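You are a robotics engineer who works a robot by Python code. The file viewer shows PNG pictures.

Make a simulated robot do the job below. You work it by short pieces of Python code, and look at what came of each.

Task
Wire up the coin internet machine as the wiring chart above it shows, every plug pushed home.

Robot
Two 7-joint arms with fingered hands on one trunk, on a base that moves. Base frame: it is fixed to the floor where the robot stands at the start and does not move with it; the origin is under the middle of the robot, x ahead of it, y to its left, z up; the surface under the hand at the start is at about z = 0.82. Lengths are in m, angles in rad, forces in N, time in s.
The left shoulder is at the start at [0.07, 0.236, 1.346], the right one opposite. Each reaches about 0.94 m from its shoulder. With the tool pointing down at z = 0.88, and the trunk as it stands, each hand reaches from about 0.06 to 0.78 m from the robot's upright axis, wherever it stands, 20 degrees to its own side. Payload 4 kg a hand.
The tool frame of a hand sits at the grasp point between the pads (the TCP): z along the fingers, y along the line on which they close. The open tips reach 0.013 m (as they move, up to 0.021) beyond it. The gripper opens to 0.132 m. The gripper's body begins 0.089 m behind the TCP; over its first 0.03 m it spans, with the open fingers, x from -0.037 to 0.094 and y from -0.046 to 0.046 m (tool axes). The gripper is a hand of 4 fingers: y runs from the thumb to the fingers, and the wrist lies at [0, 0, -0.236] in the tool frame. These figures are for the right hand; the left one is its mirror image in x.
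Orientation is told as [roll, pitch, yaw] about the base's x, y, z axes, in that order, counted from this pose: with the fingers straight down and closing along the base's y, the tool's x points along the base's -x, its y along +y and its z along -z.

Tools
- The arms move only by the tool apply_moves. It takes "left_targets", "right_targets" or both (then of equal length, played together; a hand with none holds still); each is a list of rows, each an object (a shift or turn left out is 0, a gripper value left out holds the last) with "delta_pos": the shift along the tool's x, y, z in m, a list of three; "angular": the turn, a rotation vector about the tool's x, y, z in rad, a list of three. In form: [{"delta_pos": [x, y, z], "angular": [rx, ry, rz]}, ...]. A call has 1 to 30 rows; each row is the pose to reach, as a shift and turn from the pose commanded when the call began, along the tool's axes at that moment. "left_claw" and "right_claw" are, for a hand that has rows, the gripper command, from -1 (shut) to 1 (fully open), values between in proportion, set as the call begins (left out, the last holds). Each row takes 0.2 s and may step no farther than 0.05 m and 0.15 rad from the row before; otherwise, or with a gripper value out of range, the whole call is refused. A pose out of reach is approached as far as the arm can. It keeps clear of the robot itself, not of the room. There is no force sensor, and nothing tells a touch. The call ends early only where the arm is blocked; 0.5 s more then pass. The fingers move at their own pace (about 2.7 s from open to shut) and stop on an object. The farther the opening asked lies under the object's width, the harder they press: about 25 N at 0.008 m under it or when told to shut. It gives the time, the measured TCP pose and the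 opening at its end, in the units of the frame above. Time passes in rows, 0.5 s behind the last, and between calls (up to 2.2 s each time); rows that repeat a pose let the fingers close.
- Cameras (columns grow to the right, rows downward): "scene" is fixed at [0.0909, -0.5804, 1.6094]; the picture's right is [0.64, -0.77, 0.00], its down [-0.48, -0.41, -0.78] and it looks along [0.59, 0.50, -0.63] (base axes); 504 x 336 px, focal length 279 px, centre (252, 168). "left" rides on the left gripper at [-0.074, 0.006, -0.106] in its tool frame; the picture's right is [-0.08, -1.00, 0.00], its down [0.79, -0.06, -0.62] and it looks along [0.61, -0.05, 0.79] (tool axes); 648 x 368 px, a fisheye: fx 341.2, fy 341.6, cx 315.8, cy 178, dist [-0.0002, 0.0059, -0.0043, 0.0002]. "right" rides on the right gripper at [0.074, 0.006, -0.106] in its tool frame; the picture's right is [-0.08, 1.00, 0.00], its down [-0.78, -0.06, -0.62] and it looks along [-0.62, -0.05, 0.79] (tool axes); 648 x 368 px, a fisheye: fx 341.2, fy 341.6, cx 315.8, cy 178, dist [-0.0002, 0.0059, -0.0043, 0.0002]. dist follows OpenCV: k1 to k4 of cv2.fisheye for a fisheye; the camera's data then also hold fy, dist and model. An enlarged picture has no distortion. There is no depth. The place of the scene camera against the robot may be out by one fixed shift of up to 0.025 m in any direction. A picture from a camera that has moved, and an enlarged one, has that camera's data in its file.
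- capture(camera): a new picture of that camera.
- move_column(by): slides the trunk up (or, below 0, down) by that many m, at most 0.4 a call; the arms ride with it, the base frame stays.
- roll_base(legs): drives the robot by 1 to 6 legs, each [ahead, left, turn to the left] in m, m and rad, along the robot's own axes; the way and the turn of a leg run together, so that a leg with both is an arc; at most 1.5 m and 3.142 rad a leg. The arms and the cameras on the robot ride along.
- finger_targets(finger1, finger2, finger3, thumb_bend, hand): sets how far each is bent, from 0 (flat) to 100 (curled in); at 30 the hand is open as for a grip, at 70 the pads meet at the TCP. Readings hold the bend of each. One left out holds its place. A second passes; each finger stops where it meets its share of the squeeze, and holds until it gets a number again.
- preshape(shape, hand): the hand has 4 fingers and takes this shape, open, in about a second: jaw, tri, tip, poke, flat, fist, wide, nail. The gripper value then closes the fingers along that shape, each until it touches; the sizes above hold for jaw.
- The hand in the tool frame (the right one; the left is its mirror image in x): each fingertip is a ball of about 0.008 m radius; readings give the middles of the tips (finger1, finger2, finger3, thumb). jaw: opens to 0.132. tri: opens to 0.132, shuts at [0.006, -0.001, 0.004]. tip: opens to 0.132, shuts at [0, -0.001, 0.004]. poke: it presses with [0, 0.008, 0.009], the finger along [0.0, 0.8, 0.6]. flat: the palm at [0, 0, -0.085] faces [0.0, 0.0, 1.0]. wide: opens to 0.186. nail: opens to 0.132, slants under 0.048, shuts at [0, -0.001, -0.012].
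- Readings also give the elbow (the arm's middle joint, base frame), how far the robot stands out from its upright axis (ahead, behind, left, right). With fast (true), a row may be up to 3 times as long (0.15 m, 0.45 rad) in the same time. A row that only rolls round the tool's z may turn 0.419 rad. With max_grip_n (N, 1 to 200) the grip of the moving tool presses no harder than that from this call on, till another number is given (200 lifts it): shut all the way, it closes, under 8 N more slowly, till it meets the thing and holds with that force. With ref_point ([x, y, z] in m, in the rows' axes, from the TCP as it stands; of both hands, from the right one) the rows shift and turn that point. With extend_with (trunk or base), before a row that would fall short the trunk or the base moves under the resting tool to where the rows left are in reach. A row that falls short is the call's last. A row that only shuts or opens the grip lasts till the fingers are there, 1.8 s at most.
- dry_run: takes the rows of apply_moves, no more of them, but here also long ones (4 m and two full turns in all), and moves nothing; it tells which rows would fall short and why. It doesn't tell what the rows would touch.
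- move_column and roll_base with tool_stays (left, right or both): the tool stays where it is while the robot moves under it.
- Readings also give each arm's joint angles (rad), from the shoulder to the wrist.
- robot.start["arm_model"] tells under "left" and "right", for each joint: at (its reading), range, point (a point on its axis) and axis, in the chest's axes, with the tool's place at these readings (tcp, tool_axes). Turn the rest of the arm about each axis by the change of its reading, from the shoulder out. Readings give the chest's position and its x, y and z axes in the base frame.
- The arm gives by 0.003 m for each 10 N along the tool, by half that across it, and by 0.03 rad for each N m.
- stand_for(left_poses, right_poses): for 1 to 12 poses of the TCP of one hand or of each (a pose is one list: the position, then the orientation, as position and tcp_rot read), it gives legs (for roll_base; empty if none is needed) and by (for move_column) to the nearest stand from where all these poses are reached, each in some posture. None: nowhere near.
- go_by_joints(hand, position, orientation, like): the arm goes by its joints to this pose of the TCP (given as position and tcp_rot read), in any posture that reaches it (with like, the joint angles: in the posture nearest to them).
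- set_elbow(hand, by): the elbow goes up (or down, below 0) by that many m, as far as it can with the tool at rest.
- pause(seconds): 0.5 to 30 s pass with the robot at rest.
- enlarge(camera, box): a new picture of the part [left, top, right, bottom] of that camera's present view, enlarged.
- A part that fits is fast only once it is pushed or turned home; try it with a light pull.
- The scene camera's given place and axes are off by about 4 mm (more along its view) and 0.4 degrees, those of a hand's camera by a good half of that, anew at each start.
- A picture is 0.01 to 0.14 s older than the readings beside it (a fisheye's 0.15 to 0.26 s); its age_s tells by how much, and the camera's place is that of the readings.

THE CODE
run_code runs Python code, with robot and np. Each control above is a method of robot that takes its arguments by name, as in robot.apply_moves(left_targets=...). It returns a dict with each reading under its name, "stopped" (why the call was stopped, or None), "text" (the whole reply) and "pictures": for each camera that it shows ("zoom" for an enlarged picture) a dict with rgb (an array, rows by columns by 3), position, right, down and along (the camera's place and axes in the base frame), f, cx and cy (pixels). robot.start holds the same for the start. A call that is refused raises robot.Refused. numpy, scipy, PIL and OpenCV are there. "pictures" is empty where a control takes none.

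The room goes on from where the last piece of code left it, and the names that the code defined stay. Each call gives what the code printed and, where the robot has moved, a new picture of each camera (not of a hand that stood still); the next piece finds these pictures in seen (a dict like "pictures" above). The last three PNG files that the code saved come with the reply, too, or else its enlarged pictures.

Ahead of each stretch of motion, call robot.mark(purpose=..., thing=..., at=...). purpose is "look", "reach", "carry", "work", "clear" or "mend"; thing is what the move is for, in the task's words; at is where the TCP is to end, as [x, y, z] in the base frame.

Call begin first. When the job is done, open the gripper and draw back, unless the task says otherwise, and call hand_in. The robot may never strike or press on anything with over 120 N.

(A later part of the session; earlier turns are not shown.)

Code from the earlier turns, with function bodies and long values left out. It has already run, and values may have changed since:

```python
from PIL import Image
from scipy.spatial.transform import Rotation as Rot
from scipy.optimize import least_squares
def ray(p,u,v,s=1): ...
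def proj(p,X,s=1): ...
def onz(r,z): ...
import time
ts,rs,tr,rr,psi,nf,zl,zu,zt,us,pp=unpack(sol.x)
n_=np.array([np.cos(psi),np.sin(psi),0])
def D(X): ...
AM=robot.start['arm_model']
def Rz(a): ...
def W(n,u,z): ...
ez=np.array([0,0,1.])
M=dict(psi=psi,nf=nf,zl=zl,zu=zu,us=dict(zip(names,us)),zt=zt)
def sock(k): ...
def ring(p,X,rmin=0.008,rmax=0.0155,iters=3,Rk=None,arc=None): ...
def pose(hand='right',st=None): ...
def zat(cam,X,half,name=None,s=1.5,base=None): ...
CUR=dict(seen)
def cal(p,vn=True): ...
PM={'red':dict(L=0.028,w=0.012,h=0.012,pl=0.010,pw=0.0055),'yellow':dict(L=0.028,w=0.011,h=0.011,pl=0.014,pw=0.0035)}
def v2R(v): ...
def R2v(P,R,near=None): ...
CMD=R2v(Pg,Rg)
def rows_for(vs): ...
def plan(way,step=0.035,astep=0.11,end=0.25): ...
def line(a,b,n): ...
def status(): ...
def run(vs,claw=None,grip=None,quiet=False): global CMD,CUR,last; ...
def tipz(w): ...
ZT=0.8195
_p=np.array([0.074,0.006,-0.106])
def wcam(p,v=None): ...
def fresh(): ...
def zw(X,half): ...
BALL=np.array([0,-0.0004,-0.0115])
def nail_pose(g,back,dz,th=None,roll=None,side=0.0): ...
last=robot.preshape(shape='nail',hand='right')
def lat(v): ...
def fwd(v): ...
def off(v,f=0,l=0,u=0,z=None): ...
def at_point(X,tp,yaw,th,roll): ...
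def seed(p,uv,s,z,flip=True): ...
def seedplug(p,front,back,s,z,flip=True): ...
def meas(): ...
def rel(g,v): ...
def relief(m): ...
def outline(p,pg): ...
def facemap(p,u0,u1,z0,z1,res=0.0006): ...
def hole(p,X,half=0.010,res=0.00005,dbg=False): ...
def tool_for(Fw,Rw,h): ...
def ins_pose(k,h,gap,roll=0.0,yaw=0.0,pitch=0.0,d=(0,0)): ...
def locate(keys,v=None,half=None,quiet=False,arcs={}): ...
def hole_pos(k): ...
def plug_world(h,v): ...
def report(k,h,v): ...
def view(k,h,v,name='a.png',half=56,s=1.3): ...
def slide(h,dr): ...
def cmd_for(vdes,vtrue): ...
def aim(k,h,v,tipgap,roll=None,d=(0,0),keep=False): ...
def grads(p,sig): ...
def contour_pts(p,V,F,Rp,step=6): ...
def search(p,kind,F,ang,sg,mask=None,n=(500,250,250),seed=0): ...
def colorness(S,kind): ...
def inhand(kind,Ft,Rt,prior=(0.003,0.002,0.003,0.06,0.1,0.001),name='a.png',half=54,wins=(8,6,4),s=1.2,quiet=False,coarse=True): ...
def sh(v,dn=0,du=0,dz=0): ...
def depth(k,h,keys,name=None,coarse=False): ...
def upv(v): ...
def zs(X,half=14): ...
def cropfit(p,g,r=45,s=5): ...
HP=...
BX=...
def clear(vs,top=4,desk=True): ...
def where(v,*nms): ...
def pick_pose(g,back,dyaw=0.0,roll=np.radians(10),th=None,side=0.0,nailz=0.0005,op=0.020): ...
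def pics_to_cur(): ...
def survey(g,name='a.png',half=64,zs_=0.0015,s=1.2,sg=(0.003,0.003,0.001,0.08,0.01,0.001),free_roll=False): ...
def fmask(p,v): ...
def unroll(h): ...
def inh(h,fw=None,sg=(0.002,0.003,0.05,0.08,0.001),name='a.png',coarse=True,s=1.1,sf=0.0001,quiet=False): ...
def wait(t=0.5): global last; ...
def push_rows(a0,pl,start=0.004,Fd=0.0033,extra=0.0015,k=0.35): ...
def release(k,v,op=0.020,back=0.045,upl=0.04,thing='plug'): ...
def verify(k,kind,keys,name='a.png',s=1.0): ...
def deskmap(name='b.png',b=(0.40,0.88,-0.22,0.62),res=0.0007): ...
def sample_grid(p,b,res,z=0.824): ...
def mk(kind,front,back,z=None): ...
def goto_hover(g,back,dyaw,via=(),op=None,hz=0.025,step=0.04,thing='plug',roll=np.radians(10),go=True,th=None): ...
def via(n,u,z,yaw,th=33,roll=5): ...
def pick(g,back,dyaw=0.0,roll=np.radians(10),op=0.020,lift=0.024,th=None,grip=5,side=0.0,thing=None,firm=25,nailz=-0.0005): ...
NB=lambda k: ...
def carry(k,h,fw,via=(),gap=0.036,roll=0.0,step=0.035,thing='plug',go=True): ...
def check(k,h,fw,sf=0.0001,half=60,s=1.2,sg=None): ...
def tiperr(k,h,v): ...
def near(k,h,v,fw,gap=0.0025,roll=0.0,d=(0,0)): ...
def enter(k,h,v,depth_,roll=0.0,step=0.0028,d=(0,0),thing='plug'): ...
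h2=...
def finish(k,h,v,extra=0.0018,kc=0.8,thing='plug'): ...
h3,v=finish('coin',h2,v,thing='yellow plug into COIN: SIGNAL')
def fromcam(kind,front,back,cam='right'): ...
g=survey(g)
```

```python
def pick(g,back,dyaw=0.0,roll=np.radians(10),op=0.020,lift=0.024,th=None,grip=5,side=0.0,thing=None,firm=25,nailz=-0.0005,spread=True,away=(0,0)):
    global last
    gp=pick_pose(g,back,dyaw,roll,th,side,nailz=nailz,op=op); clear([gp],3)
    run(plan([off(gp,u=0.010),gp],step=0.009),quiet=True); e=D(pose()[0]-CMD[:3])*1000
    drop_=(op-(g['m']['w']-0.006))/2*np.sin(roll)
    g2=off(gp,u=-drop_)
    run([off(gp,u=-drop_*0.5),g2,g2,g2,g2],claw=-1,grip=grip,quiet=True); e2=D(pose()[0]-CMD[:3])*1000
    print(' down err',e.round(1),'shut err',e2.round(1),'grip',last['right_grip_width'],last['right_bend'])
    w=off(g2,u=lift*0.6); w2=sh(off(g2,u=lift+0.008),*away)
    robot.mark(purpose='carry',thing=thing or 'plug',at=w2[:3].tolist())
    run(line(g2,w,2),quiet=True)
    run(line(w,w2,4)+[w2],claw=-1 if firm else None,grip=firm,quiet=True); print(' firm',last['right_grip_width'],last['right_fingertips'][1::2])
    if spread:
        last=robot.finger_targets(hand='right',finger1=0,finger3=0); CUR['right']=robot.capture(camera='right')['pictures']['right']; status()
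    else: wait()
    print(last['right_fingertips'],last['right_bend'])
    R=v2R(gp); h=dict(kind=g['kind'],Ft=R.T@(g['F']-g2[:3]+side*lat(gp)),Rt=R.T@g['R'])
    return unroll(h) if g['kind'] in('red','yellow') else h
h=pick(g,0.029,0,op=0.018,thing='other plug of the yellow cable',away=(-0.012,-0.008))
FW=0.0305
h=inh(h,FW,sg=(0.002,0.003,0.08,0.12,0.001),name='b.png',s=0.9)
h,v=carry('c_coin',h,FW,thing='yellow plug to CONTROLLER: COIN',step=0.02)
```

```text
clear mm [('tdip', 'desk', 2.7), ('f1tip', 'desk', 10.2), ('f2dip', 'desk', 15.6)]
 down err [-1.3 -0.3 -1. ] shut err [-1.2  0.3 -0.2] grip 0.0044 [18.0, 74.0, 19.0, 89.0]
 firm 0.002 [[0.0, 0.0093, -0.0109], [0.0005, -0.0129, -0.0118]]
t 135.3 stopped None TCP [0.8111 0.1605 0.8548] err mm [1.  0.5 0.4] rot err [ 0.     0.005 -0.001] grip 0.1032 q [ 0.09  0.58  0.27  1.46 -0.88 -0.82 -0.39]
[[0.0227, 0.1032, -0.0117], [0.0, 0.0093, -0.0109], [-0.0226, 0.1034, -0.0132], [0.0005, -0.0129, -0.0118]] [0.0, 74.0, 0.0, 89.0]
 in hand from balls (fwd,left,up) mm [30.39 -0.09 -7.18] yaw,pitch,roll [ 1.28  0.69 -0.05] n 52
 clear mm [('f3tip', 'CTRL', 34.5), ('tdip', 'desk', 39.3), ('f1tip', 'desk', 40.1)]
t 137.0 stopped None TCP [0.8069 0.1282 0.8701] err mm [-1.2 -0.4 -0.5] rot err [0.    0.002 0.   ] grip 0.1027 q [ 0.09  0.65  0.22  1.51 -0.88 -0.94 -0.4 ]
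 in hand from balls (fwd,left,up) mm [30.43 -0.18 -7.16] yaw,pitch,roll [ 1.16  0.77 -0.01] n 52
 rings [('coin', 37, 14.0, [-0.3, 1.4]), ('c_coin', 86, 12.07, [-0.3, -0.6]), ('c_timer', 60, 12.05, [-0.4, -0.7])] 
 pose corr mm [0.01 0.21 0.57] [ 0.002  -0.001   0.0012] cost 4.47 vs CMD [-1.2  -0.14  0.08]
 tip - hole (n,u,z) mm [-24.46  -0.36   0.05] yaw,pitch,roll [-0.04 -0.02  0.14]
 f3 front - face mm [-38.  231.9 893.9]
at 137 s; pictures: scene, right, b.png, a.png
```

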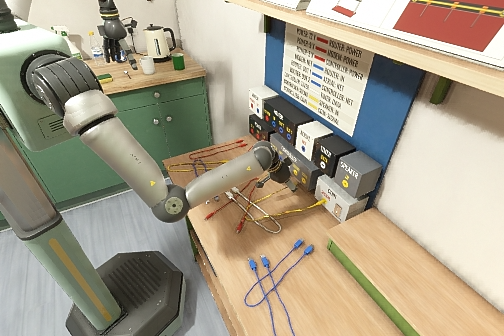

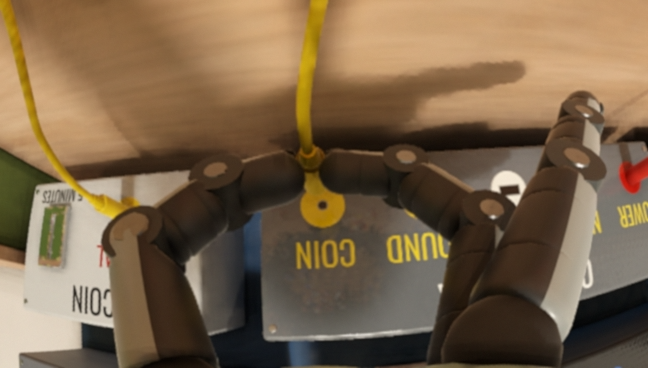

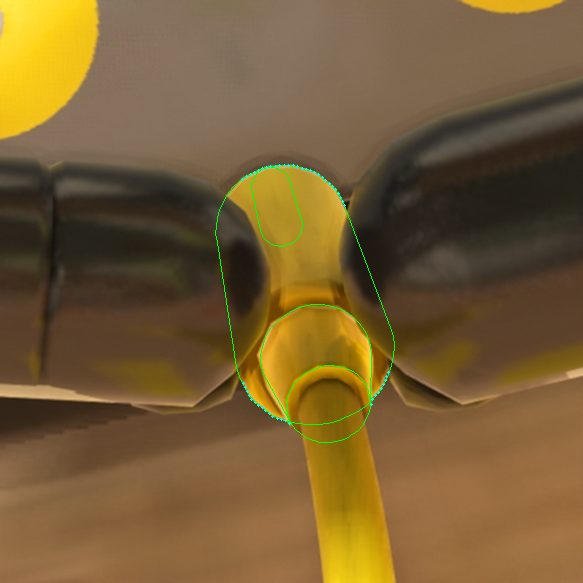

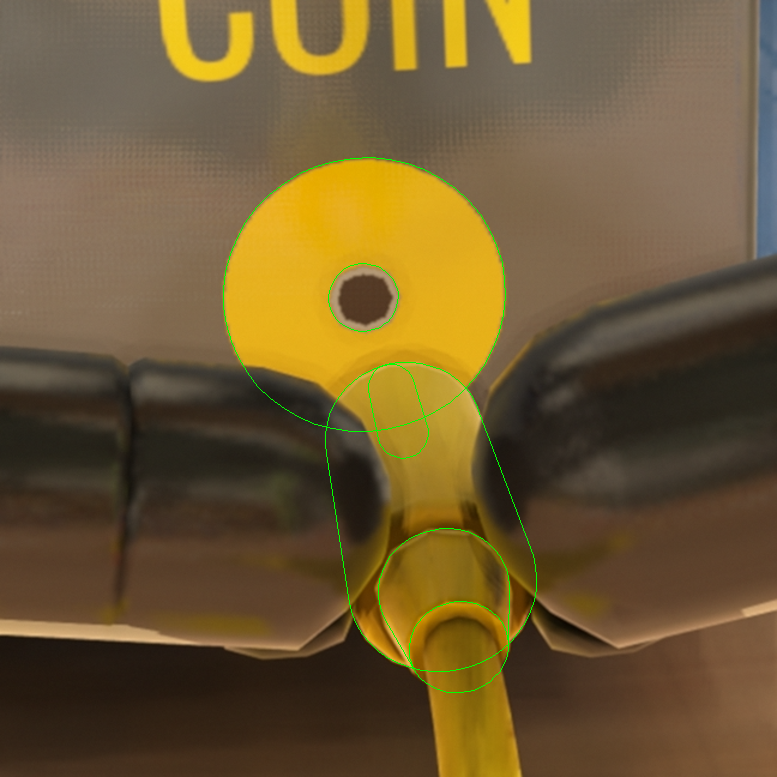

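```python
def locate(keys,v=None,half=None,quiet=False,arcs={}):
    v0=meas() if v is None else v; base=wcam(CUR['right'],v0); obs=[]
    for k in keys:
        uv=proj(base,sock(k))[0]; dist=np.linalg.norm(sock(k)-base['position'])
        if not(5<uv[0]<643 and 5<uv[1]<363) or (sock(k)-base['position'])@base['along']<0: continue
        hf=int(np.clip(341*0.021/dist,24,70))
        p0=zat('right',sock(k),hf,base=base); p=wcam(p0,v0)
        o=ring(p,sock(k),0.008,0.0165)
        if o and o[2]>=40 and abs(o[1]-0.0121)<0.00045:
            obs.append((k,p0,proj(p,o[0])[0],o[1]/np.linalg.norm(o[0]-p['position']),o[2],o[1],D(o[0]-sock(k))[1:]))
    R0_=v2R(v0)
    def vv(x): return R2v(v0[:3]+x[:3],Rot.from_rotvec(x[3:]).as_matrix()@R0_,near=v0[3])
    def f(x):
        out=[x[:3]/0.0013,x[3:]/0.004]; v=vv(x)
        for k,p0,uv,sz,n,_,_ in obs:
            q=wcam(p0,v); d=np.linalg.norm(sock(k)-q['position']); w=min(1,n/90)**2
            out.append((proj(q,sock(k))[0]-uv)*d/q['f']/0.00012*w); out.append([(sz*d-0.01212)/0.00012*w])
        return np.concatenate(out)
    s=least_squares(f,np.zeros(6),x_scale=0.001,loss='soft_l1'); v=vv(s.x)
    if not quiet or not obs:
        print(' rings',[(o[0],o[4],round(float(o[5])*1000,2)) for o in obs],'cost',round(s.cost,2),'true - CMD',(D(v[:3]-CMD[:3])*1000).round(2))
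    return v
def enter(k,h,v,depth_,roll=0.0,step=0.0028,d=(0,0),thing='plug'):
    a0=aim(k,h,v,0.0008,roll=roll,d=d); e=sh(a0,depth_+0.0008)
    robot.mark(purpose='work',thing=thing,at=e[:3].tolist())
    pre=plan([a0],step=0.009,end=0.3) if np.linalg.norm(a0[:3]-CMD[:3])>0.004 else [a0]
    run(pre+line(a0,e,int(np.ceil((depth_+0.0008)/step))),quiet=True); wait()
enter('c_coin',h,v,0.009,thing='yellow plug into CONTROLLER: COIN')
h2,v=check('c_coin',h,None,sf=0.0015,half=45)
```

```text
t 139.6 stopped None TCP [0.838  0.1287 0.8699] err mm [-3.6 -0.2 -0.6] rot err [0.003 0.003 0.   ] grip 0.1027 q [ 0.2   0.65  0.17  1.38 -0.83 -0.93 -0.48]
 in hand from balls (fwd,left,up) mm [30.24 -0.24 -6.32] yaw,pitch,roll [ 1.06  2.42 -0.02] n 55
 rings [('coin', 102, 12.12), ('c_coin', 52, 11.86), ('c_sound', 45, 11.92), ('c_timer', 59, 12.12), ('c_net', 77, 12.14)] cost 0.85 true - CMD [-3.53 -0.02 -0.58]
 tip - hole (n,u,z) mm [ 6.49 -0.01  0.46] yaw,pitch,roll [-0.19  1.5  -0.05]
 f3 front - face mm [ -6.8 232.4 892.9]
at 140 s; pictures: scene, right, a.png
```

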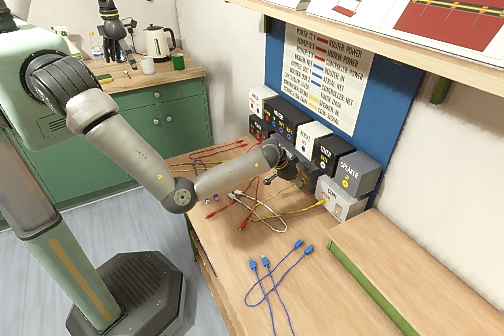

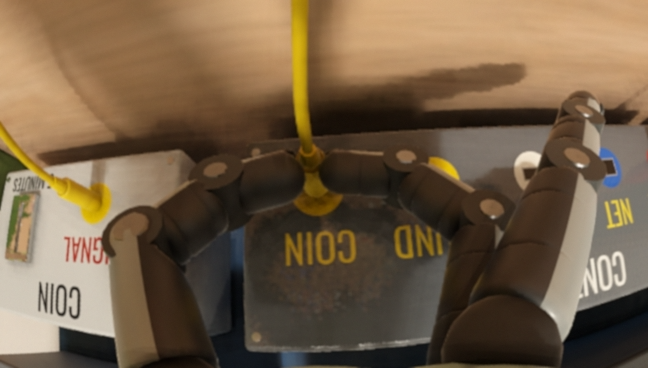

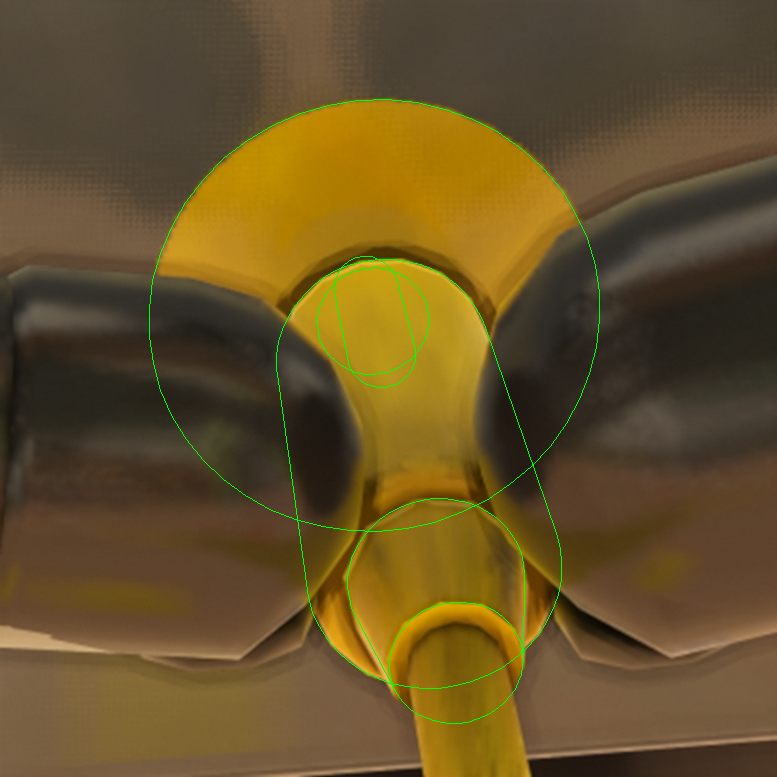

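```python
def gap_by_axis(k,h,v):
    """gap of the body's front from the face, taking the plug to be centred in the hole"""
    g=plug_world(h,v); c=v[:3]+v2R(v)@_p; d=g['F']-c; d/=np.linalg.norm(d); up=upv(v)
    axis_pt=hole_pos(k)+(g['F']-hole_pos(k))@n_*n_
    t=-((g['F']-axis_pt)@up)/(d@up); return -D(g['F']+d*t-hole_pos(k))[0], -D(g['F']-hole_pos(k))[0]
h3,v=finish('c_coin',h2,v,extra=0.0012,thing='yellow plug into CONTROLLER: COIN')
ga=gap_by_axis('c_coin',h3,v); print('gap',np.array(ga)*1000)
if min(ga)<0.0005:
    release('c_coin',v,op=0.018,thing='yellow plug in CONTROLLER: COIN'); wait()
    _=verify('c_coin','yellow',NB('c_coin'))
    deskmap()
```

```text
t 141.3 stopped None TCP [0.8437 0.1285 0.8703] err mm [-5.4 -0.3 -0.8] rot err [0.001 0.005 0.   ] grip 0.1027 q [ 0.22  0.65  0.16  1.35 -0.82 -0.92 -0.49]
 in hand from balls (fwd,left,up) mm [30.3  -0.34 -6.69] yaw,pitch,roll [ 1.    1.81 -0.04] n 54
 rings [('coin', 101, 12.15), ('c_coin', 43, 11.73), ('c_sound', 53, 12.15), ('c_timer', 63, 11.91), ('c_net', 90, 12.13)] cost 2.23 true - CMD [-4.97  0.33 -0.67]
 tip - hole (n,u,z) mm [12.5   0.13  0.46] yaw,pitch,roll [-0.29  0.84 -0.15]
 f3 front - face mm [ -0.7 232.7 893.3]
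gap [-0.6024  0.1979]
t 143.8 stopped None TCP [0.799  0.129  0.9093] err mm [-0.3  0.2 -1.4] rot err [ 0.002  0.003 -0.003] grip 0.0177 q [ 0.11  0.62  0.32  1.6  -1.09 -1.02 -0.28]
t 144.3 stopped None TCP [0.7992 0.1288 0.9093] err mm [-0.2  0.  -1.4] rot err [ 0.002  0.003 -0.003] grip 0.0177 q [ 0.11  0.62  0.32  1.6  -1.09 -1.02 -0.28]
c_coin front - hole mm [ 0.03 -0.01  0.27] [-0.4  1.5 -0. ]
at 144 s; pictures: scene, right, a.png, b.png
```

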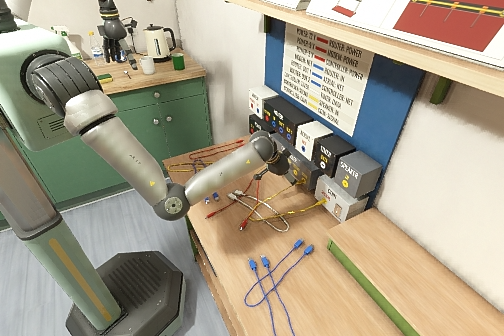

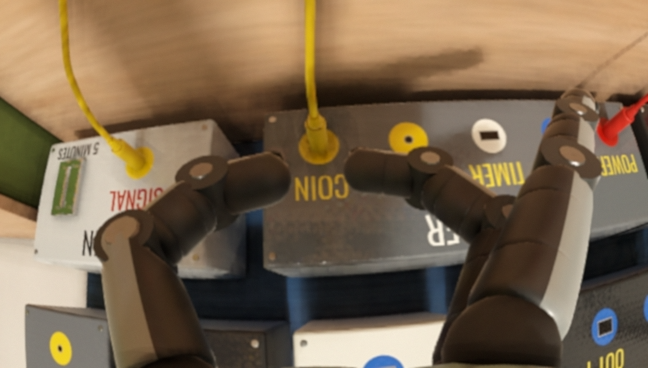

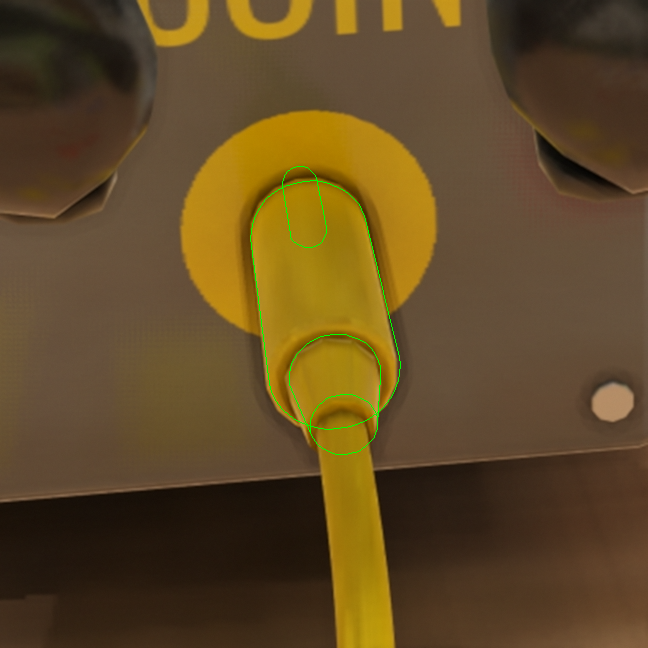

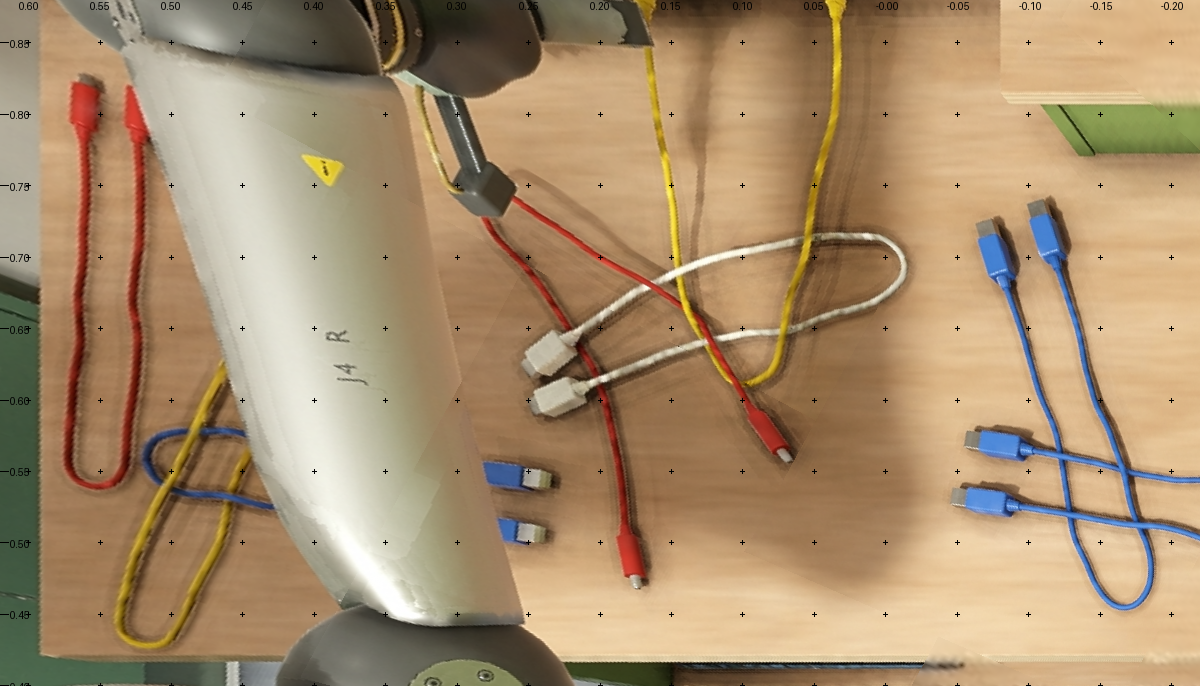

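```python
names=['mk','fromcam','goto_hover','survey','pick','inh','carry','near','enter','check','finish','gap_by_axis','release','verify','deskmap','run','plan','line','off','sh','wait','meas','status','dry','clear','where','pick_pose','ins_pose','aim','locate','report','view','zw','zs','zat','zoom','wcam','cal','search','fitplug','showfit','seedplug','claw_for','fing','via','NB']
print(HP); print(BX); print(BALL)
CUR['scene']=robot.capture(camera='scene')['pictures']['scene']
Image.fromarray(CUR['scene']['rgb']).resize((1260,840),Image.LANCZOS).save('a.png')
deskmap()
```

```text
{'f3tip': (-0.023, 0.1, -0.011, 0.008), 'f3dip': (-0.023, 0.086, -0.029, 0.011), 'f3pip': (-0.023, 0.0605, -0.056, 0.013), 'f1tip': (0.023, 0.1, -0.011, 0.008), 'f1dip': (0.023, 0.086, -0.029, 0.011), 'f1pip': (0.023, 0.0605, -0.056, 0.013), 'f2tip': (0, 0.018, -0.0105, 0.008), 'f2dip': (0, 0.0373, -0.0194, 0.011), 'f2pip': (0, 0.055, -0.048, 0.013), 'ttip': (0, -0.0205, -0.012, 0.0092), 'tdip': (0, -0.0385, -0.021, 0.012), 'tpip': (0, -0.0546, -0.051, 0.015), 'cam': (0.078, 0.006, -0.11, 0.022), 'gbox': (-0.05, 0, -0.135, 0.02), 'wr1': (0, 0, -0.18, 0.045), 'wr2': (0, 0, -0.236, 0.058), 'palm0': (-0.035, -0.041, -0.09, 0.006), 'palm1': (-0.035, -0.041, -0.133, 0.006), 'palm2': (-0.035, 0.041, -0.09, 0.006), 'palm3': (-0.035, 0.041, -0.133, 0.006), 'palm4': (0.035, -0.041, -0.09, 0.006), 'palm5': (0.035, -0.041, -0.133, 0.006), 'palm6': (0.035, 0.041, -0.09, 0.006), 'palm7': (0.035, 0.041, -0.133, 0.006)}
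{'POWER': (np.float64(0.8683001758746405), 1, 0.403, 0.582, 0.848, 0.946), 'CTRL': (np.float64(0.8683001758746405), 1, 0.092, 0.382, 0.848, 0.946), 'COIN': (np.float64(0.8683001758746405), 1, -0.1, 0.056, 0.848, 0.946), 'slot': (np.float64(0.8623001758746405), 1, -0.08, -0.048, 0.86, 0.91), 'MODEM': (np.float64(0.8683001758746405), 1, 0.463, 0.582, 0.982, 1.081), 'ROUTER': (np.float64(0.8683001758746405), 1, 0.218, 0.447, 0.982, 1.081), 'AERIAL': (np.float64(0.8683001758746405), 1, 0.108, 0.201, 0.982, 1.081), 'TIMER': (np.float64(0.8683001758746405), 1, -0.002, 0.091, 0.982, 1.081), 'SPK': (np.float64(0.8683001758746405), 1, -0.111, -0.017, 0.982, 1.081), 'riser': (0.765, 1, -0.9, -0.135, 0.8, 0.925), 'board': (0.965, 1.1, -0.15, 0.6, 0.8, 1.5)}
[ 0.     -0.0004 -0.0115]
at 144 s; pictures: a.png, b.png
```

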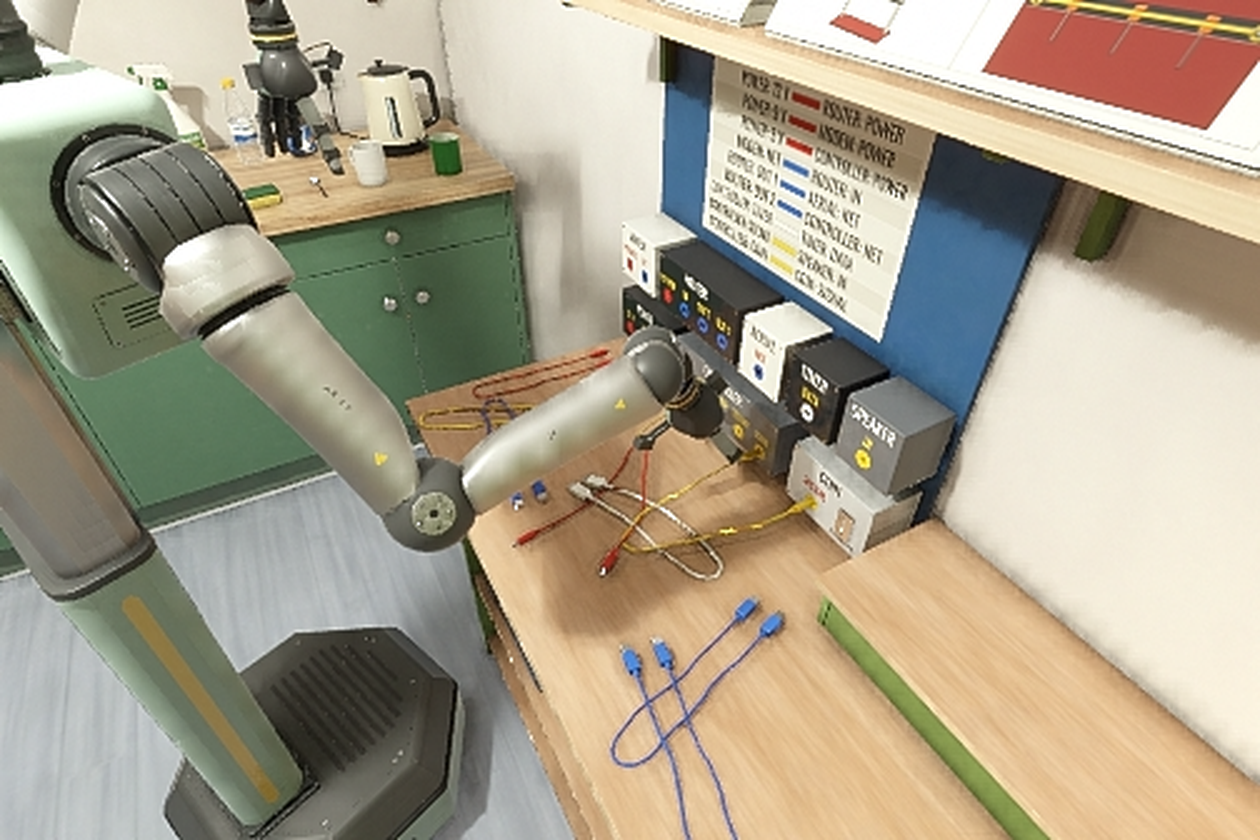

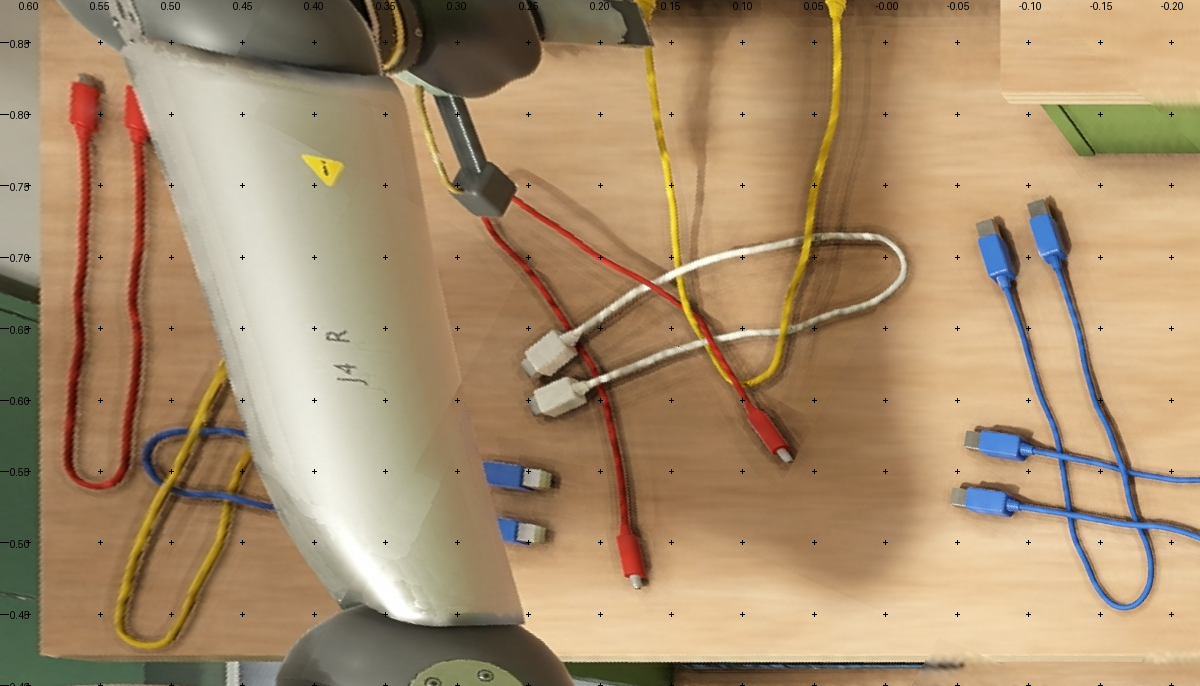

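```python
def trypick(n,u,yawdeg,th=33,roll=10,mid=None,show=False):
    tgt=np.r_[W(n,u,0.832),psi+np.radians(yawdeg),np.radians(th),np.radians(roll)]
    hv=off(tgt,u=0.06)
    way=([mid] if mid is not None else [])+[hv,tgt]
    vs=plan(way,step=0.05,astep=0.15); k=max(1,int(np.ceil(len(vs)/30))); vv=vs[::-1][::k][::-1]
    r=robot.dry_run(right_targets=rows_for(vv)); ok='every row is in reach' in r['text']
    if show: print(r['text'])
    return ok
for nm,(n,u,ys) in dict(white=(0.635,0.228,[121]),redB2=(0.585,0.088,[215,200,190,-145,-130]),redB1=(0.495,0.18,[185,170]),blueC=(0.51,0.275,[-90,-75,-60,-45,270]),blueB=(0.705,-0.115,[15]),blueA=(0.53,-0.08,[85]),yelB=(0.655,0.41,[-18]),redC=(0.80,0.522,[0])).items():
    print(nm,[(y,trypick(n,u,y)) for y in ys])
trypick(0.585,0.088,215,show=True); trypick(0.51,0.275,-90,show=True)
```

```text
white [(121, True)]
redB2 [(215, False), (200, False), (190, False), (-145, False), (-130, False)]
redB1 [(185, False), (170, True)]
blueC [(-90, False), (-75, False), (-60, True), (-45, True), (270, False)]
blueB [(15, True)]
blueA [(85, True)]
yelB [(-18, True)]
redC [(0, True)]
right hand would fall short: row 22, 23, 24, 25, 26, 27, 28, 29 (row 22: joint 5, 7 at its end (1 is at the shoulder); short by 0.003 m and 1.449 rad; another posture of the arm reaches the last pose; with extend_with the robot looks for a place from which the rows are in reach)
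right fingertips at the last pose, as now bent (base frame): [[0.624, -0.223, 0.846], [0.585, -0.145, 0.843], [0.587, -0.229, 0.872], [0.578, -0.111, 0.839]]
right hand would fall short: row 9, 10, 11, 12, 13, 14 (row 9: joint 6 at its end (1 is at the shoulder); short by 0.006 m and 0.035 rad; another posture of the arm reaches the last pose; with extend_with the robot looks for a place from which the rows are in reach)
right fingertips at the last pose, as now bent (base frame): [[0.677, 0.057, 0.845], [0.591, 0.07, 0.843], [0.661, 0.023, 0.872], [0.559, 0.083, 0.839]]
at 144 s; pictures: scene
```

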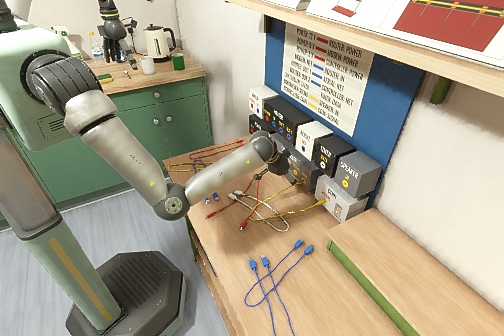

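```python
_m=AM['right']; _P=np.array(_m['point']); _A=np.array(_m['axis']); _A/=np.linalg.norm(_A,axis=1)[:,None]; _q0=np.array(_m['at']); _rg=np.array(_m['range']); _T=np.array(_m['tcp']); _TA=np.array(_m['tool_axes']).T
_K=np.array([[[0,-a[2],a[1]],[a[2],0,-a[0]],[-a[1],a[0],0]] for a in _A]); _K2=_K@_K
def ffk(q):
    Rc=np.eye(3); tc=np.zeros(3); pts=np.zeros((7,3)); ax=np.zeros((7,3)); d=q-_q0; s=np.sin(d); c=1-np.cos(d)
    for i in range(7):
        pts[i]=Rc@_P[i]+tc; ax[i]=Rc@_A[i]; Ri=np.eye(3)+s[i]*_K[i]+c[i]*_K2[i]
        tc=tc+Rc@(_P[i]-Ri@_P[i]); Rc=Rc@Ri
    P=Rc@_T+tc; J=np.vstack([np.cross(ax,P-pts).T,ax.T]); return P,Rc@_TA,pts,J
def rv(R): 
    w=np.array([R[2,1]-R[1,2],R[0,2]-R[2,0],R[1,0]-R[0,1]])/2; s=np.linalg.norm(w); return w*(np.arctan2(s,(np.trace(R)-1)/2)/s if s>1e-9 else 1)
def fik(P,R,q,null=0.0,it=12,avoid=0.0):
    q=q.copy(); mid=_rg.mean(1); half=(_rg[:,1]-_rg[:,0])/2
    for i in range(it):
        p,r,pts,J=ffk(q); e=np.r_[P-p,rv(R@r.T)]
        if np.abs(e).max()<2e-4 and i>1 and not avoid: break
        U,S,Vt=np.linalg.svd(J); dq=Vt[:6].T@((S/(S**2+1e-4))*(U.T@e)); nv=Vt[6]
        if i==0 and null:
            p2=ffk(q+nv*0.01)[2][3]-pts[3]; ax=pts[5]-pts[1]; sg=np.sign(np.cross(ax,pts[3]-pts[1])@p2); dq=dq+nv*sg*null
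        if avoid and i<it-4:
            x=(q-mid)/half; g=np.sign(x)*np.abs(x)**11/half; dq=dq-nv*np.clip(avoid*(nv@g),-0.05,0.05)
        q=q+dq*min(1,0.4/np.abs(dq).max())
    p,r,pts,J=ffk(q); e=np.r_[P-p,rv(R@r.T)]
    return q,np.abs(e).max(),np.min(np.minimum(q-_rg[:,0],_rg[:,1]-q)),pts
def stand_chest(st):   # st=(n,u,heading rel. desk, chest z)
    C=Rz(psi+st[2]); return W(st[0],st[1],st[3])+C@np.array([0.0065,-0.002,0]),C
def to_chest(v,st):
    c,C=stand_chest(st); return C.T@(v[:3]-c),C.T@v2R(v)
ST=(*D(np.array([0.2176,0.3679,0]))[:2],-0.003-psi,1.346); print(ST)
qn=np.array(last['right_joint angles']); print(fik(*to_chest(CMD,ST),qn)[:3])
def swivel(pts):
    ax=pts[5]-pts[1]; ax/=np.linalg.norm(ax); e=pts[3]-pts[1]; e-=ax*(e@ax); dn=-ez+ax*ax[2]; dn/=np.linalg.norm(dn); return np.arctan2(np.cross(dn,e)@ax,dn@e)
def yawrange(n,u,z,st,th=33,roll=10,mg=0.04,q0=None):
    from collections import deque
    mkv=lambda y:np.r_[W(n,u,z),psi+np.radians(y),np.radians(th),np.radians(roll)]
    y0=30; q,e,m,pts=fik(*to_chest(mkv(y0),st),qn if q0 is None else q0,it=40,avoid=0.3)
    if e>1e-3 or m<mg: return None
    seen_={(y0,int(round(swivel(pts)/0.12))):(q,m)}; dq=deque([(y0,q)])
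    while dq:
        y,q=dq.popleft()
        for dy,nl in((10,0),(-10,0),(0,0.12),(0,-0.12)):
            q2,e,m,pts=fik(*to_chest(mkv(y+dy),st),q,null=nl)
            key=(y+dy,int(round(swivel(pts)/0.12)))
            if e<1e-3 and m>mg and key not in seen_ and np.abs(q2-q).max()<0.6: seen_[key]=(q2,m); dq.append((y+dy,q2))
    return seen_
def summ(S):
    if not S: return None
    ys=sorted({k[0] for k in S}); f=lambda y:[round(np.degrees(0.12*x)) for x in (min(k[1] for k in S if k[0]==y),max(k[1] for k in S if k[0]==y))]
    return (ys[0],f(ys[0]),ys[-1],f(ys[-1]))
print('swivel now',np.degrees(swivel(ffk(qn)[2])))
t0=time.time()
for zc in(1.346,1.45):
  for th in (33,22):
    print(zc,th,summ(yawrange(0.585,0.088,0.835,(ST[0],ST[1],ST[2],zc),th)),summ(yawrange(0.51,0.275,0.835,(ST[0],ST[1],ST[2],zc),th)))
print(time.time()-t0)
```

```text
(np.float64(0.06860069087692096), np.float64(0.4218934879933668), np.float64(0.369928981293067), 1.346)
(array([ 0.12  ,  0.6229,  0.3066,  1.5809, -1.0678, -1.0211, -0.3031]), np.float64(1.612806699302638e-07), np.float64(0.3982722449299212))
swivel now -40.41189320526965
1.346 33 (-110, [-48, -48], 100, [-117, -110]) (-50, [28, 28], 110, [-89, -89])
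1.346 22 (-120, [-14, -7], 90, [-103, -103]) (-90, [-34, -28], 110, [-89, -89])
1.45 33 (-110, [28, 41], 90, [-117, -117]) (-70, [28, 34], 130, [-96, -96])
1.45 22 (-260, [14, 14], 200, [-124, -117]) (-100, [-48, -48], 120, [-83, -83])
16.743581533432007
at 144 s; pictures: none, as the robot has not moved
```

```python
def sweep(n,u,z,st,th=33,roll=10,ys=range(0,230,15),q=None,verbose=True):
    q=(qn if q is None else q).copy(); out=[]
    for y in ys:
        v=np.r_[W(n,u,z),psi+np.radians(y),np.radians(th),np.radians(roll)]
        q,e,m,pts=fik(*to_chest(v,st),q,it=60,avoid=0.3); out.append((y,m,e))
        if verbose: print(y,q.round(2),'err',round(e,4),'margin',round(m,2),'swivel',round(np.degrees(swivel(pts))))
    return out
sweep(0.635,0.228,0.835,ST); print(); sweep(0.495,0.18,0.835,ST); print(); _=sweep(0.585,0.088,0.835,ST,ys=range(0,-200,-15))
```

```text
0 [-0.39  0.36  0.29  2.   -0.69 -0.94 -0.45] err 0.0 margin 0.51 swivel -36
15 [-0.36  0.45  0.35  1.93 -0.94 -0.75 -0.47] err 0.0 margin 0.53 swivel -43
30 [-0.34  0.64  0.29  1.85 -1.02 -0.52 -0.52] err 0.0 margin 0.45 swivel -57
45 [-0.29  0.85  0.15  1.75 -1.03 -0.27 -0.61] err 0.0 margin 0.44 swivel -71
60 [-0.14  1.02 -0.09  1.63 -1.03 -0.05 -0.75] err 0.0 margin 0.44 swivel -83
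75 [ 0.16  1.12 -0.44  1.49 -1.06  0.14 -0.93] err 0.0 margin 0.4 swivel -93
90 [ 0.56  1.14 -0.92  1.34 -1.12  0.31 -1.14] err 0.0 margin 0.35 swivel -103
105 [ 0.97  1.07 -1.45  1.2  -1.13  0.49 -1.34] err 0.0 margin 0.33 swivel -116
120 [ 1.24  0.94 -1.89  1.08 -1.12  0.67 -1.53] err 0.0 margin 0.35 swivel -131
135 [ 1.34  0.77 -2.12  0.95 -1.17  0.8  -1.77] err 0.0 margin 0.3 swivel -144
150 [ 1.37  0.61 -2.29  0.83 -1.23  0.87 -2.02] err 0.0 margin 0.24 swivel -156
165 [ 1.38  0.49 -2.41  0.77 -1.28  0.9  -2.25] err 0.0 margin 0.15 swivel -166
180 [ 1.39  0.41 -2.47  0.77 -1.31  0.83 -2.44] err 0.0 margin 0.1 swivel -168
195 [ 1.41  0.38 -2.47  0.85 -1.33  0.69 -2.58] err 0.0 margin 0.1 swivel -165
210 [ 1.44  0.37 -2.45  0.98 -1.33  0.52 -2.69] err 0.0 margin 0.12 swivel -159
225 [ 1.47  0.38 -2.44  1.13 -1.32  0.35 -2.78] err 0.0 margin 0.13 swivel -155

0 [-0.75  0.    0.58  2.25 -0.75 -0.78 -0.73] err 0.0 margin 0.27 swivel -37
15 [-0.71  0.12  0.67  2.18 -1.03 -0.64 -0.71] err 0.0 margin 0.33 swivel -46
30 [-0.74  0.34  0.63  2.11 -1.1  -0.46 -0.72] err 0.0 margin 0.37 swivel -60
45 [-0.77  0.57  0.56  2.03 -1.11 -0.28 -0.8 ] err 0.0 margin 0.36 swivel -73
60 [-0.76  0.79  0.47  1.94 -1.1  -0.11 -0.9 ] err 0.0 margin 0.37 swivel -84
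75 [-0.71  1.02  0.31  1.86 -1.07  0.06 -1.02] err 0.0 margin 0.4 swivel -96
90 [-0.54  1.25  0.01  1.78 -1.01  0.21 -1.13] err 0.0 margin 0.46 swivel -108
105 [-0.05  1.33 -0.5   1.7  -1.08  0.29 -1.31] err 0.0 margin 0.39 swivel -113
120 [ 0.49  1.31 -1.05  1.62 -1.18  0.33 -1.51] err 0.0 margin 0.28 swivel -116
135 [ 0.99  1.24 -1.62  1.57 -1.2   0.37 -1.67] err 0.0 margin 0.26 swivel -123
150 [ 1.28  1.11 -2.    1.56 -1.19  0.41 -1.81] err 0.0 margin 0.27 swivel -130
165 [ 1.38  1.   -2.14  1.55 -1.22  0.38 -1.97] err 0.0 margin 0.24 swivel -134
180 [ 1.43  0.9  -2.22  1.57 -1.25  0.33 -2.11] err 0.0 margin 0.21 swivel -136
195 [ 1.46  0.81 -2.27  1.62 -1.28  0.25 -2.23] err 0.0 margin 0.19 swivel -138
210 [ 1.48  0.74 -2.32  1.68 -1.29  0.15 -2.33] err 0.0 margin 0.17 swivel -139
225 [ 1.49  0.67 -2.36  1.76 -1.31  0.03 -2.43] err 0.0 margin 0.16 swivel -140

0 [-0.59  0.34  0.7   1.97 -0.95 -0.65 -0.48] err 0.0 margin 0.52 swivel -51
-15 [-0.55  0.19  0.67  2.04 -0.78 -0.86 -0.47] err 0.0 margin 0.47 swivel -39
-30 [-0.54  0.12  0.55  2.09 -0.38 -1.04 -0.56] err 0.0 margin 0.42 swivel -31
-45 [-0.54  0.24  0.27  2.09  0.26 -1.17 -0.67] err 0.0 margin 0.42 swivel -34
-60 [-0.45  0.57 -0.13  2.02  0.87 -1.37 -0.58] err 0.0 margin 0.49 swivel -50
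-75 [-0.27  0.81 -0.42  1.95  0.97 -1.62 -0.17] err 0.0 margin 0.39 swivel -64
-90 [-0.17  0.8  -0.43  1.88  0.79 -1.79  0.17] err 0.0 margin 0.22 swivel -61
-105 [-0.13  0.69 -0.27  1.81  0.49 -1.9   0.49] err 0.0 margin 0.1 swivel -52
-120 [-0.08  0.55 -0.1   1.72  0.21 -2.    0.78] err 0.0 margin 0.01 swivel -41
-135 [ 0.    0.45  0.04  1.61  0.06 -2.07  1.  ] err 0.0 margin -0.07 swivel -33
-150 [ 0.08  0.4   0.14  1.51  0.01 -2.14  1.17] err 0.0 margin -0.13 swivel -27
-165 [ 0.14  0.36  0.25  1.41  0.   -2.18  1.33] err 0.0 margin -0.17 swivel -21
-180 [ 0.2   0.32  0.37  1.33  0.   -2.21  1.49] err 0.0 margin -0.2 swivel -15
-195 [ 0.25  0.3   0.5   1.28  0.   -2.23  1.65] err 0.0 margin -0.22 swivel -9
at 144 s; pictures: none, as the robot has not moved
```

```python
sweep(0.585,0.088,0.835,ST,ys=range(0,240,20))
def tryway(way,show=False):
    vs=plan(way,step=0.05,astep=0.15); k=max(1,int(np.ceil(len(vs)/30))); vv=vs[::-1][::k][::-1]
    r=robot.dry_run(right_targets=rows_for(vv)); ok='every row is in reach' in r['text']
    if show or not ok: print('   ',len(vs),r['text'].split('\n')[0][:330])
    return ok
for y in (200,215):
  tgt=via(0.585,0.088,0.832,y,33,10); hv=off(tgt,u=0.05)
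  for mids in ([via(0.66,0.13,0.95,60,25,0),via(0.56,0.13,0.93,140,25,5)],[via(0.65,0.15,0.96,70,33,0),via(0.52,0.2,0.95,150,33,5)],[via(0.66,0.13,0.97,60,10,0),via(0.58,0.1,0.94,150,10,0)]):
    print(y,tryway(mids+[hv,tgt]))
p=zs(W(0.64,0.17,0.823),30); Image.fromarray(p['rgb']).resize((1260,840),Image.LANCZOS).save('a.png')
```

```text
0 [-0.59  0.34  0.7   1.97 -0.95 -0.65 -0.48] err 0.0 margin 0.52 swivel -51
20 [-0.63  0.55  0.67  1.84 -1.05 -0.37 -0.6 ] err 0.0 margin 0.41 swivel -65
40 [-0.66  0.81  0.56  1.69 -1.07 -0.09 -0.78] err 0.0 margin 0.4 swivel -81
60 [-0.61  1.08  0.33  1.53 -1.05  0.19 -0.98] err 0.0 margin 0.42 swivel -98
80 [-0.21  1.32 -0.26  1.38 -1.02  0.45 -1.2 ] err 0.0 margin 0.44 swivel -115
100 [ 0.63  1.3  -1.17  1.19 -1.17  0.57 -1.54] err 0.0 margin 0.3 swivel -125
120 [ 1.2   1.16 -1.94  1.07 -1.17  0.72 -1.8 ] err 0.0 margin 0.3 swivel -141
140 [ 1.33  0.99 -2.2   0.99 -1.23  0.76 -2.09] err 0.0 margin 0.24 swivel -151
160 [ 1.38  0.87 -2.31  0.99 -1.28  0.69 -2.34] err 0.0 margin 0.18 swivel -156
180 [ 1.42  0.81 -2.35  1.08 -1.31  0.53 -2.53] err 0.0 margin 0.16 swivel -155
200 [ 1.46  0.79 -2.37  1.22 -1.32  0.33 -2.68] err 0.0 margin 0.15 swivel -151
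220 [ 1.49  0.79 -2.38  1.4  -1.31  0.11 -2.81] err 0.0 margin 0.15 swivel -148
    27 right hand would fall short: row 22, 23, 24, 25, 26, 27 (row 22: joint 5, 7 at its end (1 is at the shoulder); short by 0.001 m and 1.798 rad; another posture of the arm reaches the last pose; with extend_with the robot looks for a place from which the rows are in reach)
200 False
    27 right hand would fall short: row 22, 23, 24, 25, 26, 27 (row 22: joint 3, 5 at its end (1 is at the shoulder); short by 0.009 m and 2.409 rad; another posture of the arm reaches the last pose; with extend_with the robot looks for a place from which the rows are in reach)
200 False
    29 right hand would fall short: row 24, 25, 26, 27, 28, 29 (row 24: joint 5, 7 at its end (1 is at the shoulder); short by 0.001 m and 1.518 rad; another posture of the arm reaches the last pose; with extend_with the robot looks for a place from which the rows are in reach)
200 False
    29 right hand would fall short: row 23, 24, 25, 26, 27, 28, 29 (row 23: joint 5, 7 at its end (1 is at the shoulder); short by 0.001 m and 1.676 rad; another posture of the arm reaches the last pose; with extend_with the robot looks for a place from which the rows are in reach)
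215 False
    29 right hand would fall short: row 23, 24, 25, 26, 27, 28, 29 (row 23: joint 3, 5 at its end (1 is at the shoulder); short by 0.006 m and 2.304 rad; another posture of the arm reaches the last pose; with extend_with the robot looks for a place from which the rows are in reach)
215 False
    30 right hand would fall short: row 23, 24, 25, 26, 27, 28, 29, 30 (row 23: joint 5, 7 at its end (1 is at the shoulder); short by 0.001 m and 1.484 rad; another posture of the arm reaches the last pose; with extend_with the robot looks for a place from which the rows are in reach)
215 False
at 144 s; pictures: scene, a.png
```

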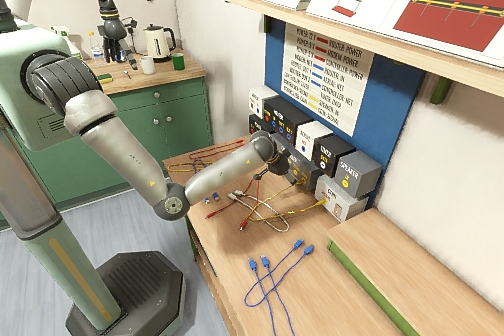

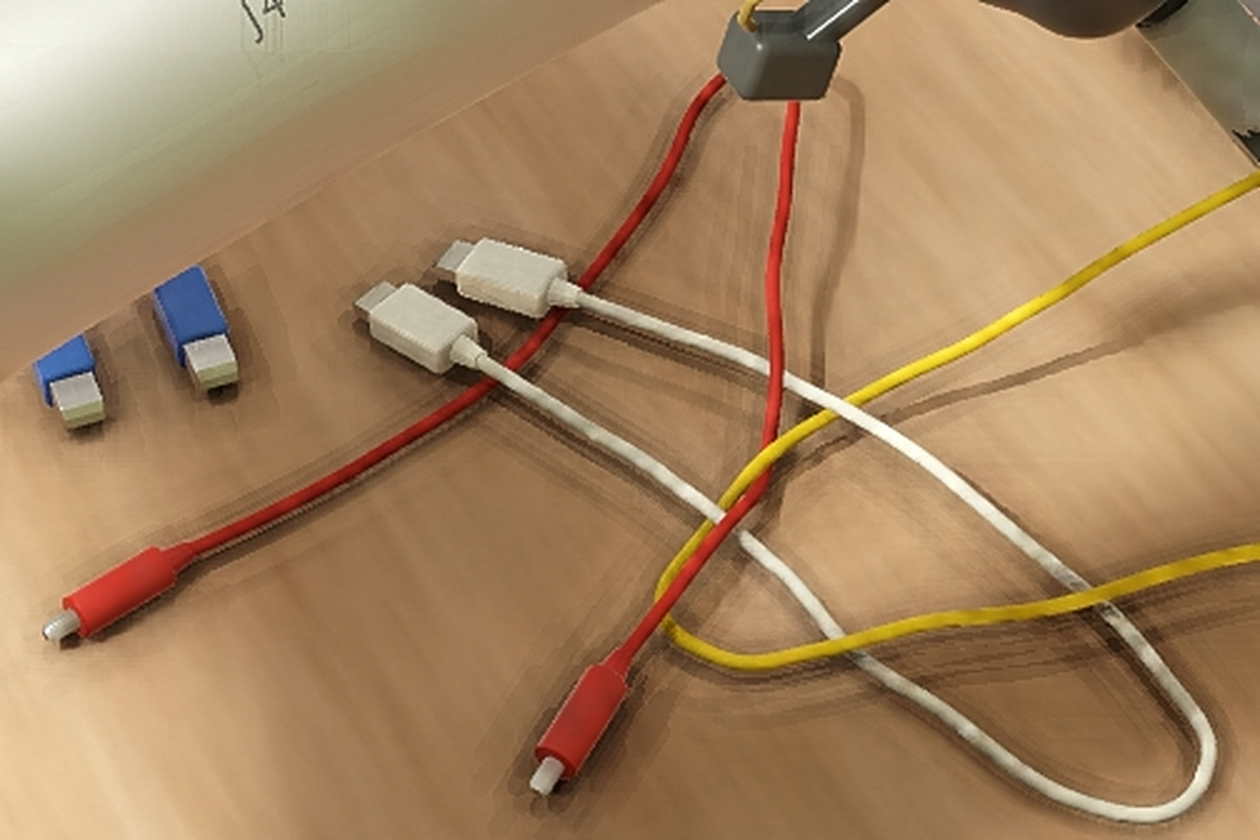

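```python
def rows_for(vs):
    P0,Rc=CMD[:3],v2R(CMD); out=[]; prev=np.zeros(3)
    for v in vs:
        r=Rot.from_matrix(Rc.T@v2R(v)).as_rotvec(); a=np.linalg.norm(r)
        if a>1e-6:
            r2=r*(1-2*np.pi/a)
            if np.linalg.norm(r2-prev)<np.linalg.norm(r-prev): r=r2
        prev=r; out.append(dict(delta_pos=(Rc.T@(v[:3]-P0)).tolist(),angular=r.tolist()))
    return out
for y in (200,215):
  tgt=via(0.585,0.088,0.832,y,33,10); hv=off(tgt,u=0.05)
  print(y,tryway([via(0.66,0.13,0.95,60,25,0),via(0.56,0.13,0.93,140,25,5),hv,tgt]))
print(trypick(0.495,0.18,194))
CUR['right']=robot.capture(camera='right')['pictures']['right']
Image.fromarray(CUR['right']['rgb']).rotate(180).resize((1296,736),Image.LANCZOS).save('a.png')
ims=[]
for k in ('c_timer','c_net'):
    p=zw(sock(k),26); ims.append(np.array(facemap(p,M['us'][k]-0.018,M['us'][k]+0.018,M['zl']-0.018,M['zl']+0.018,res=0.00006)))
Image.fromarray(np.hstack(ims).astype(np.uint8)).save('b.png')
```

```text
200 True
215 True
True
at 144 s; pictures: scene, a.png, b.png
```

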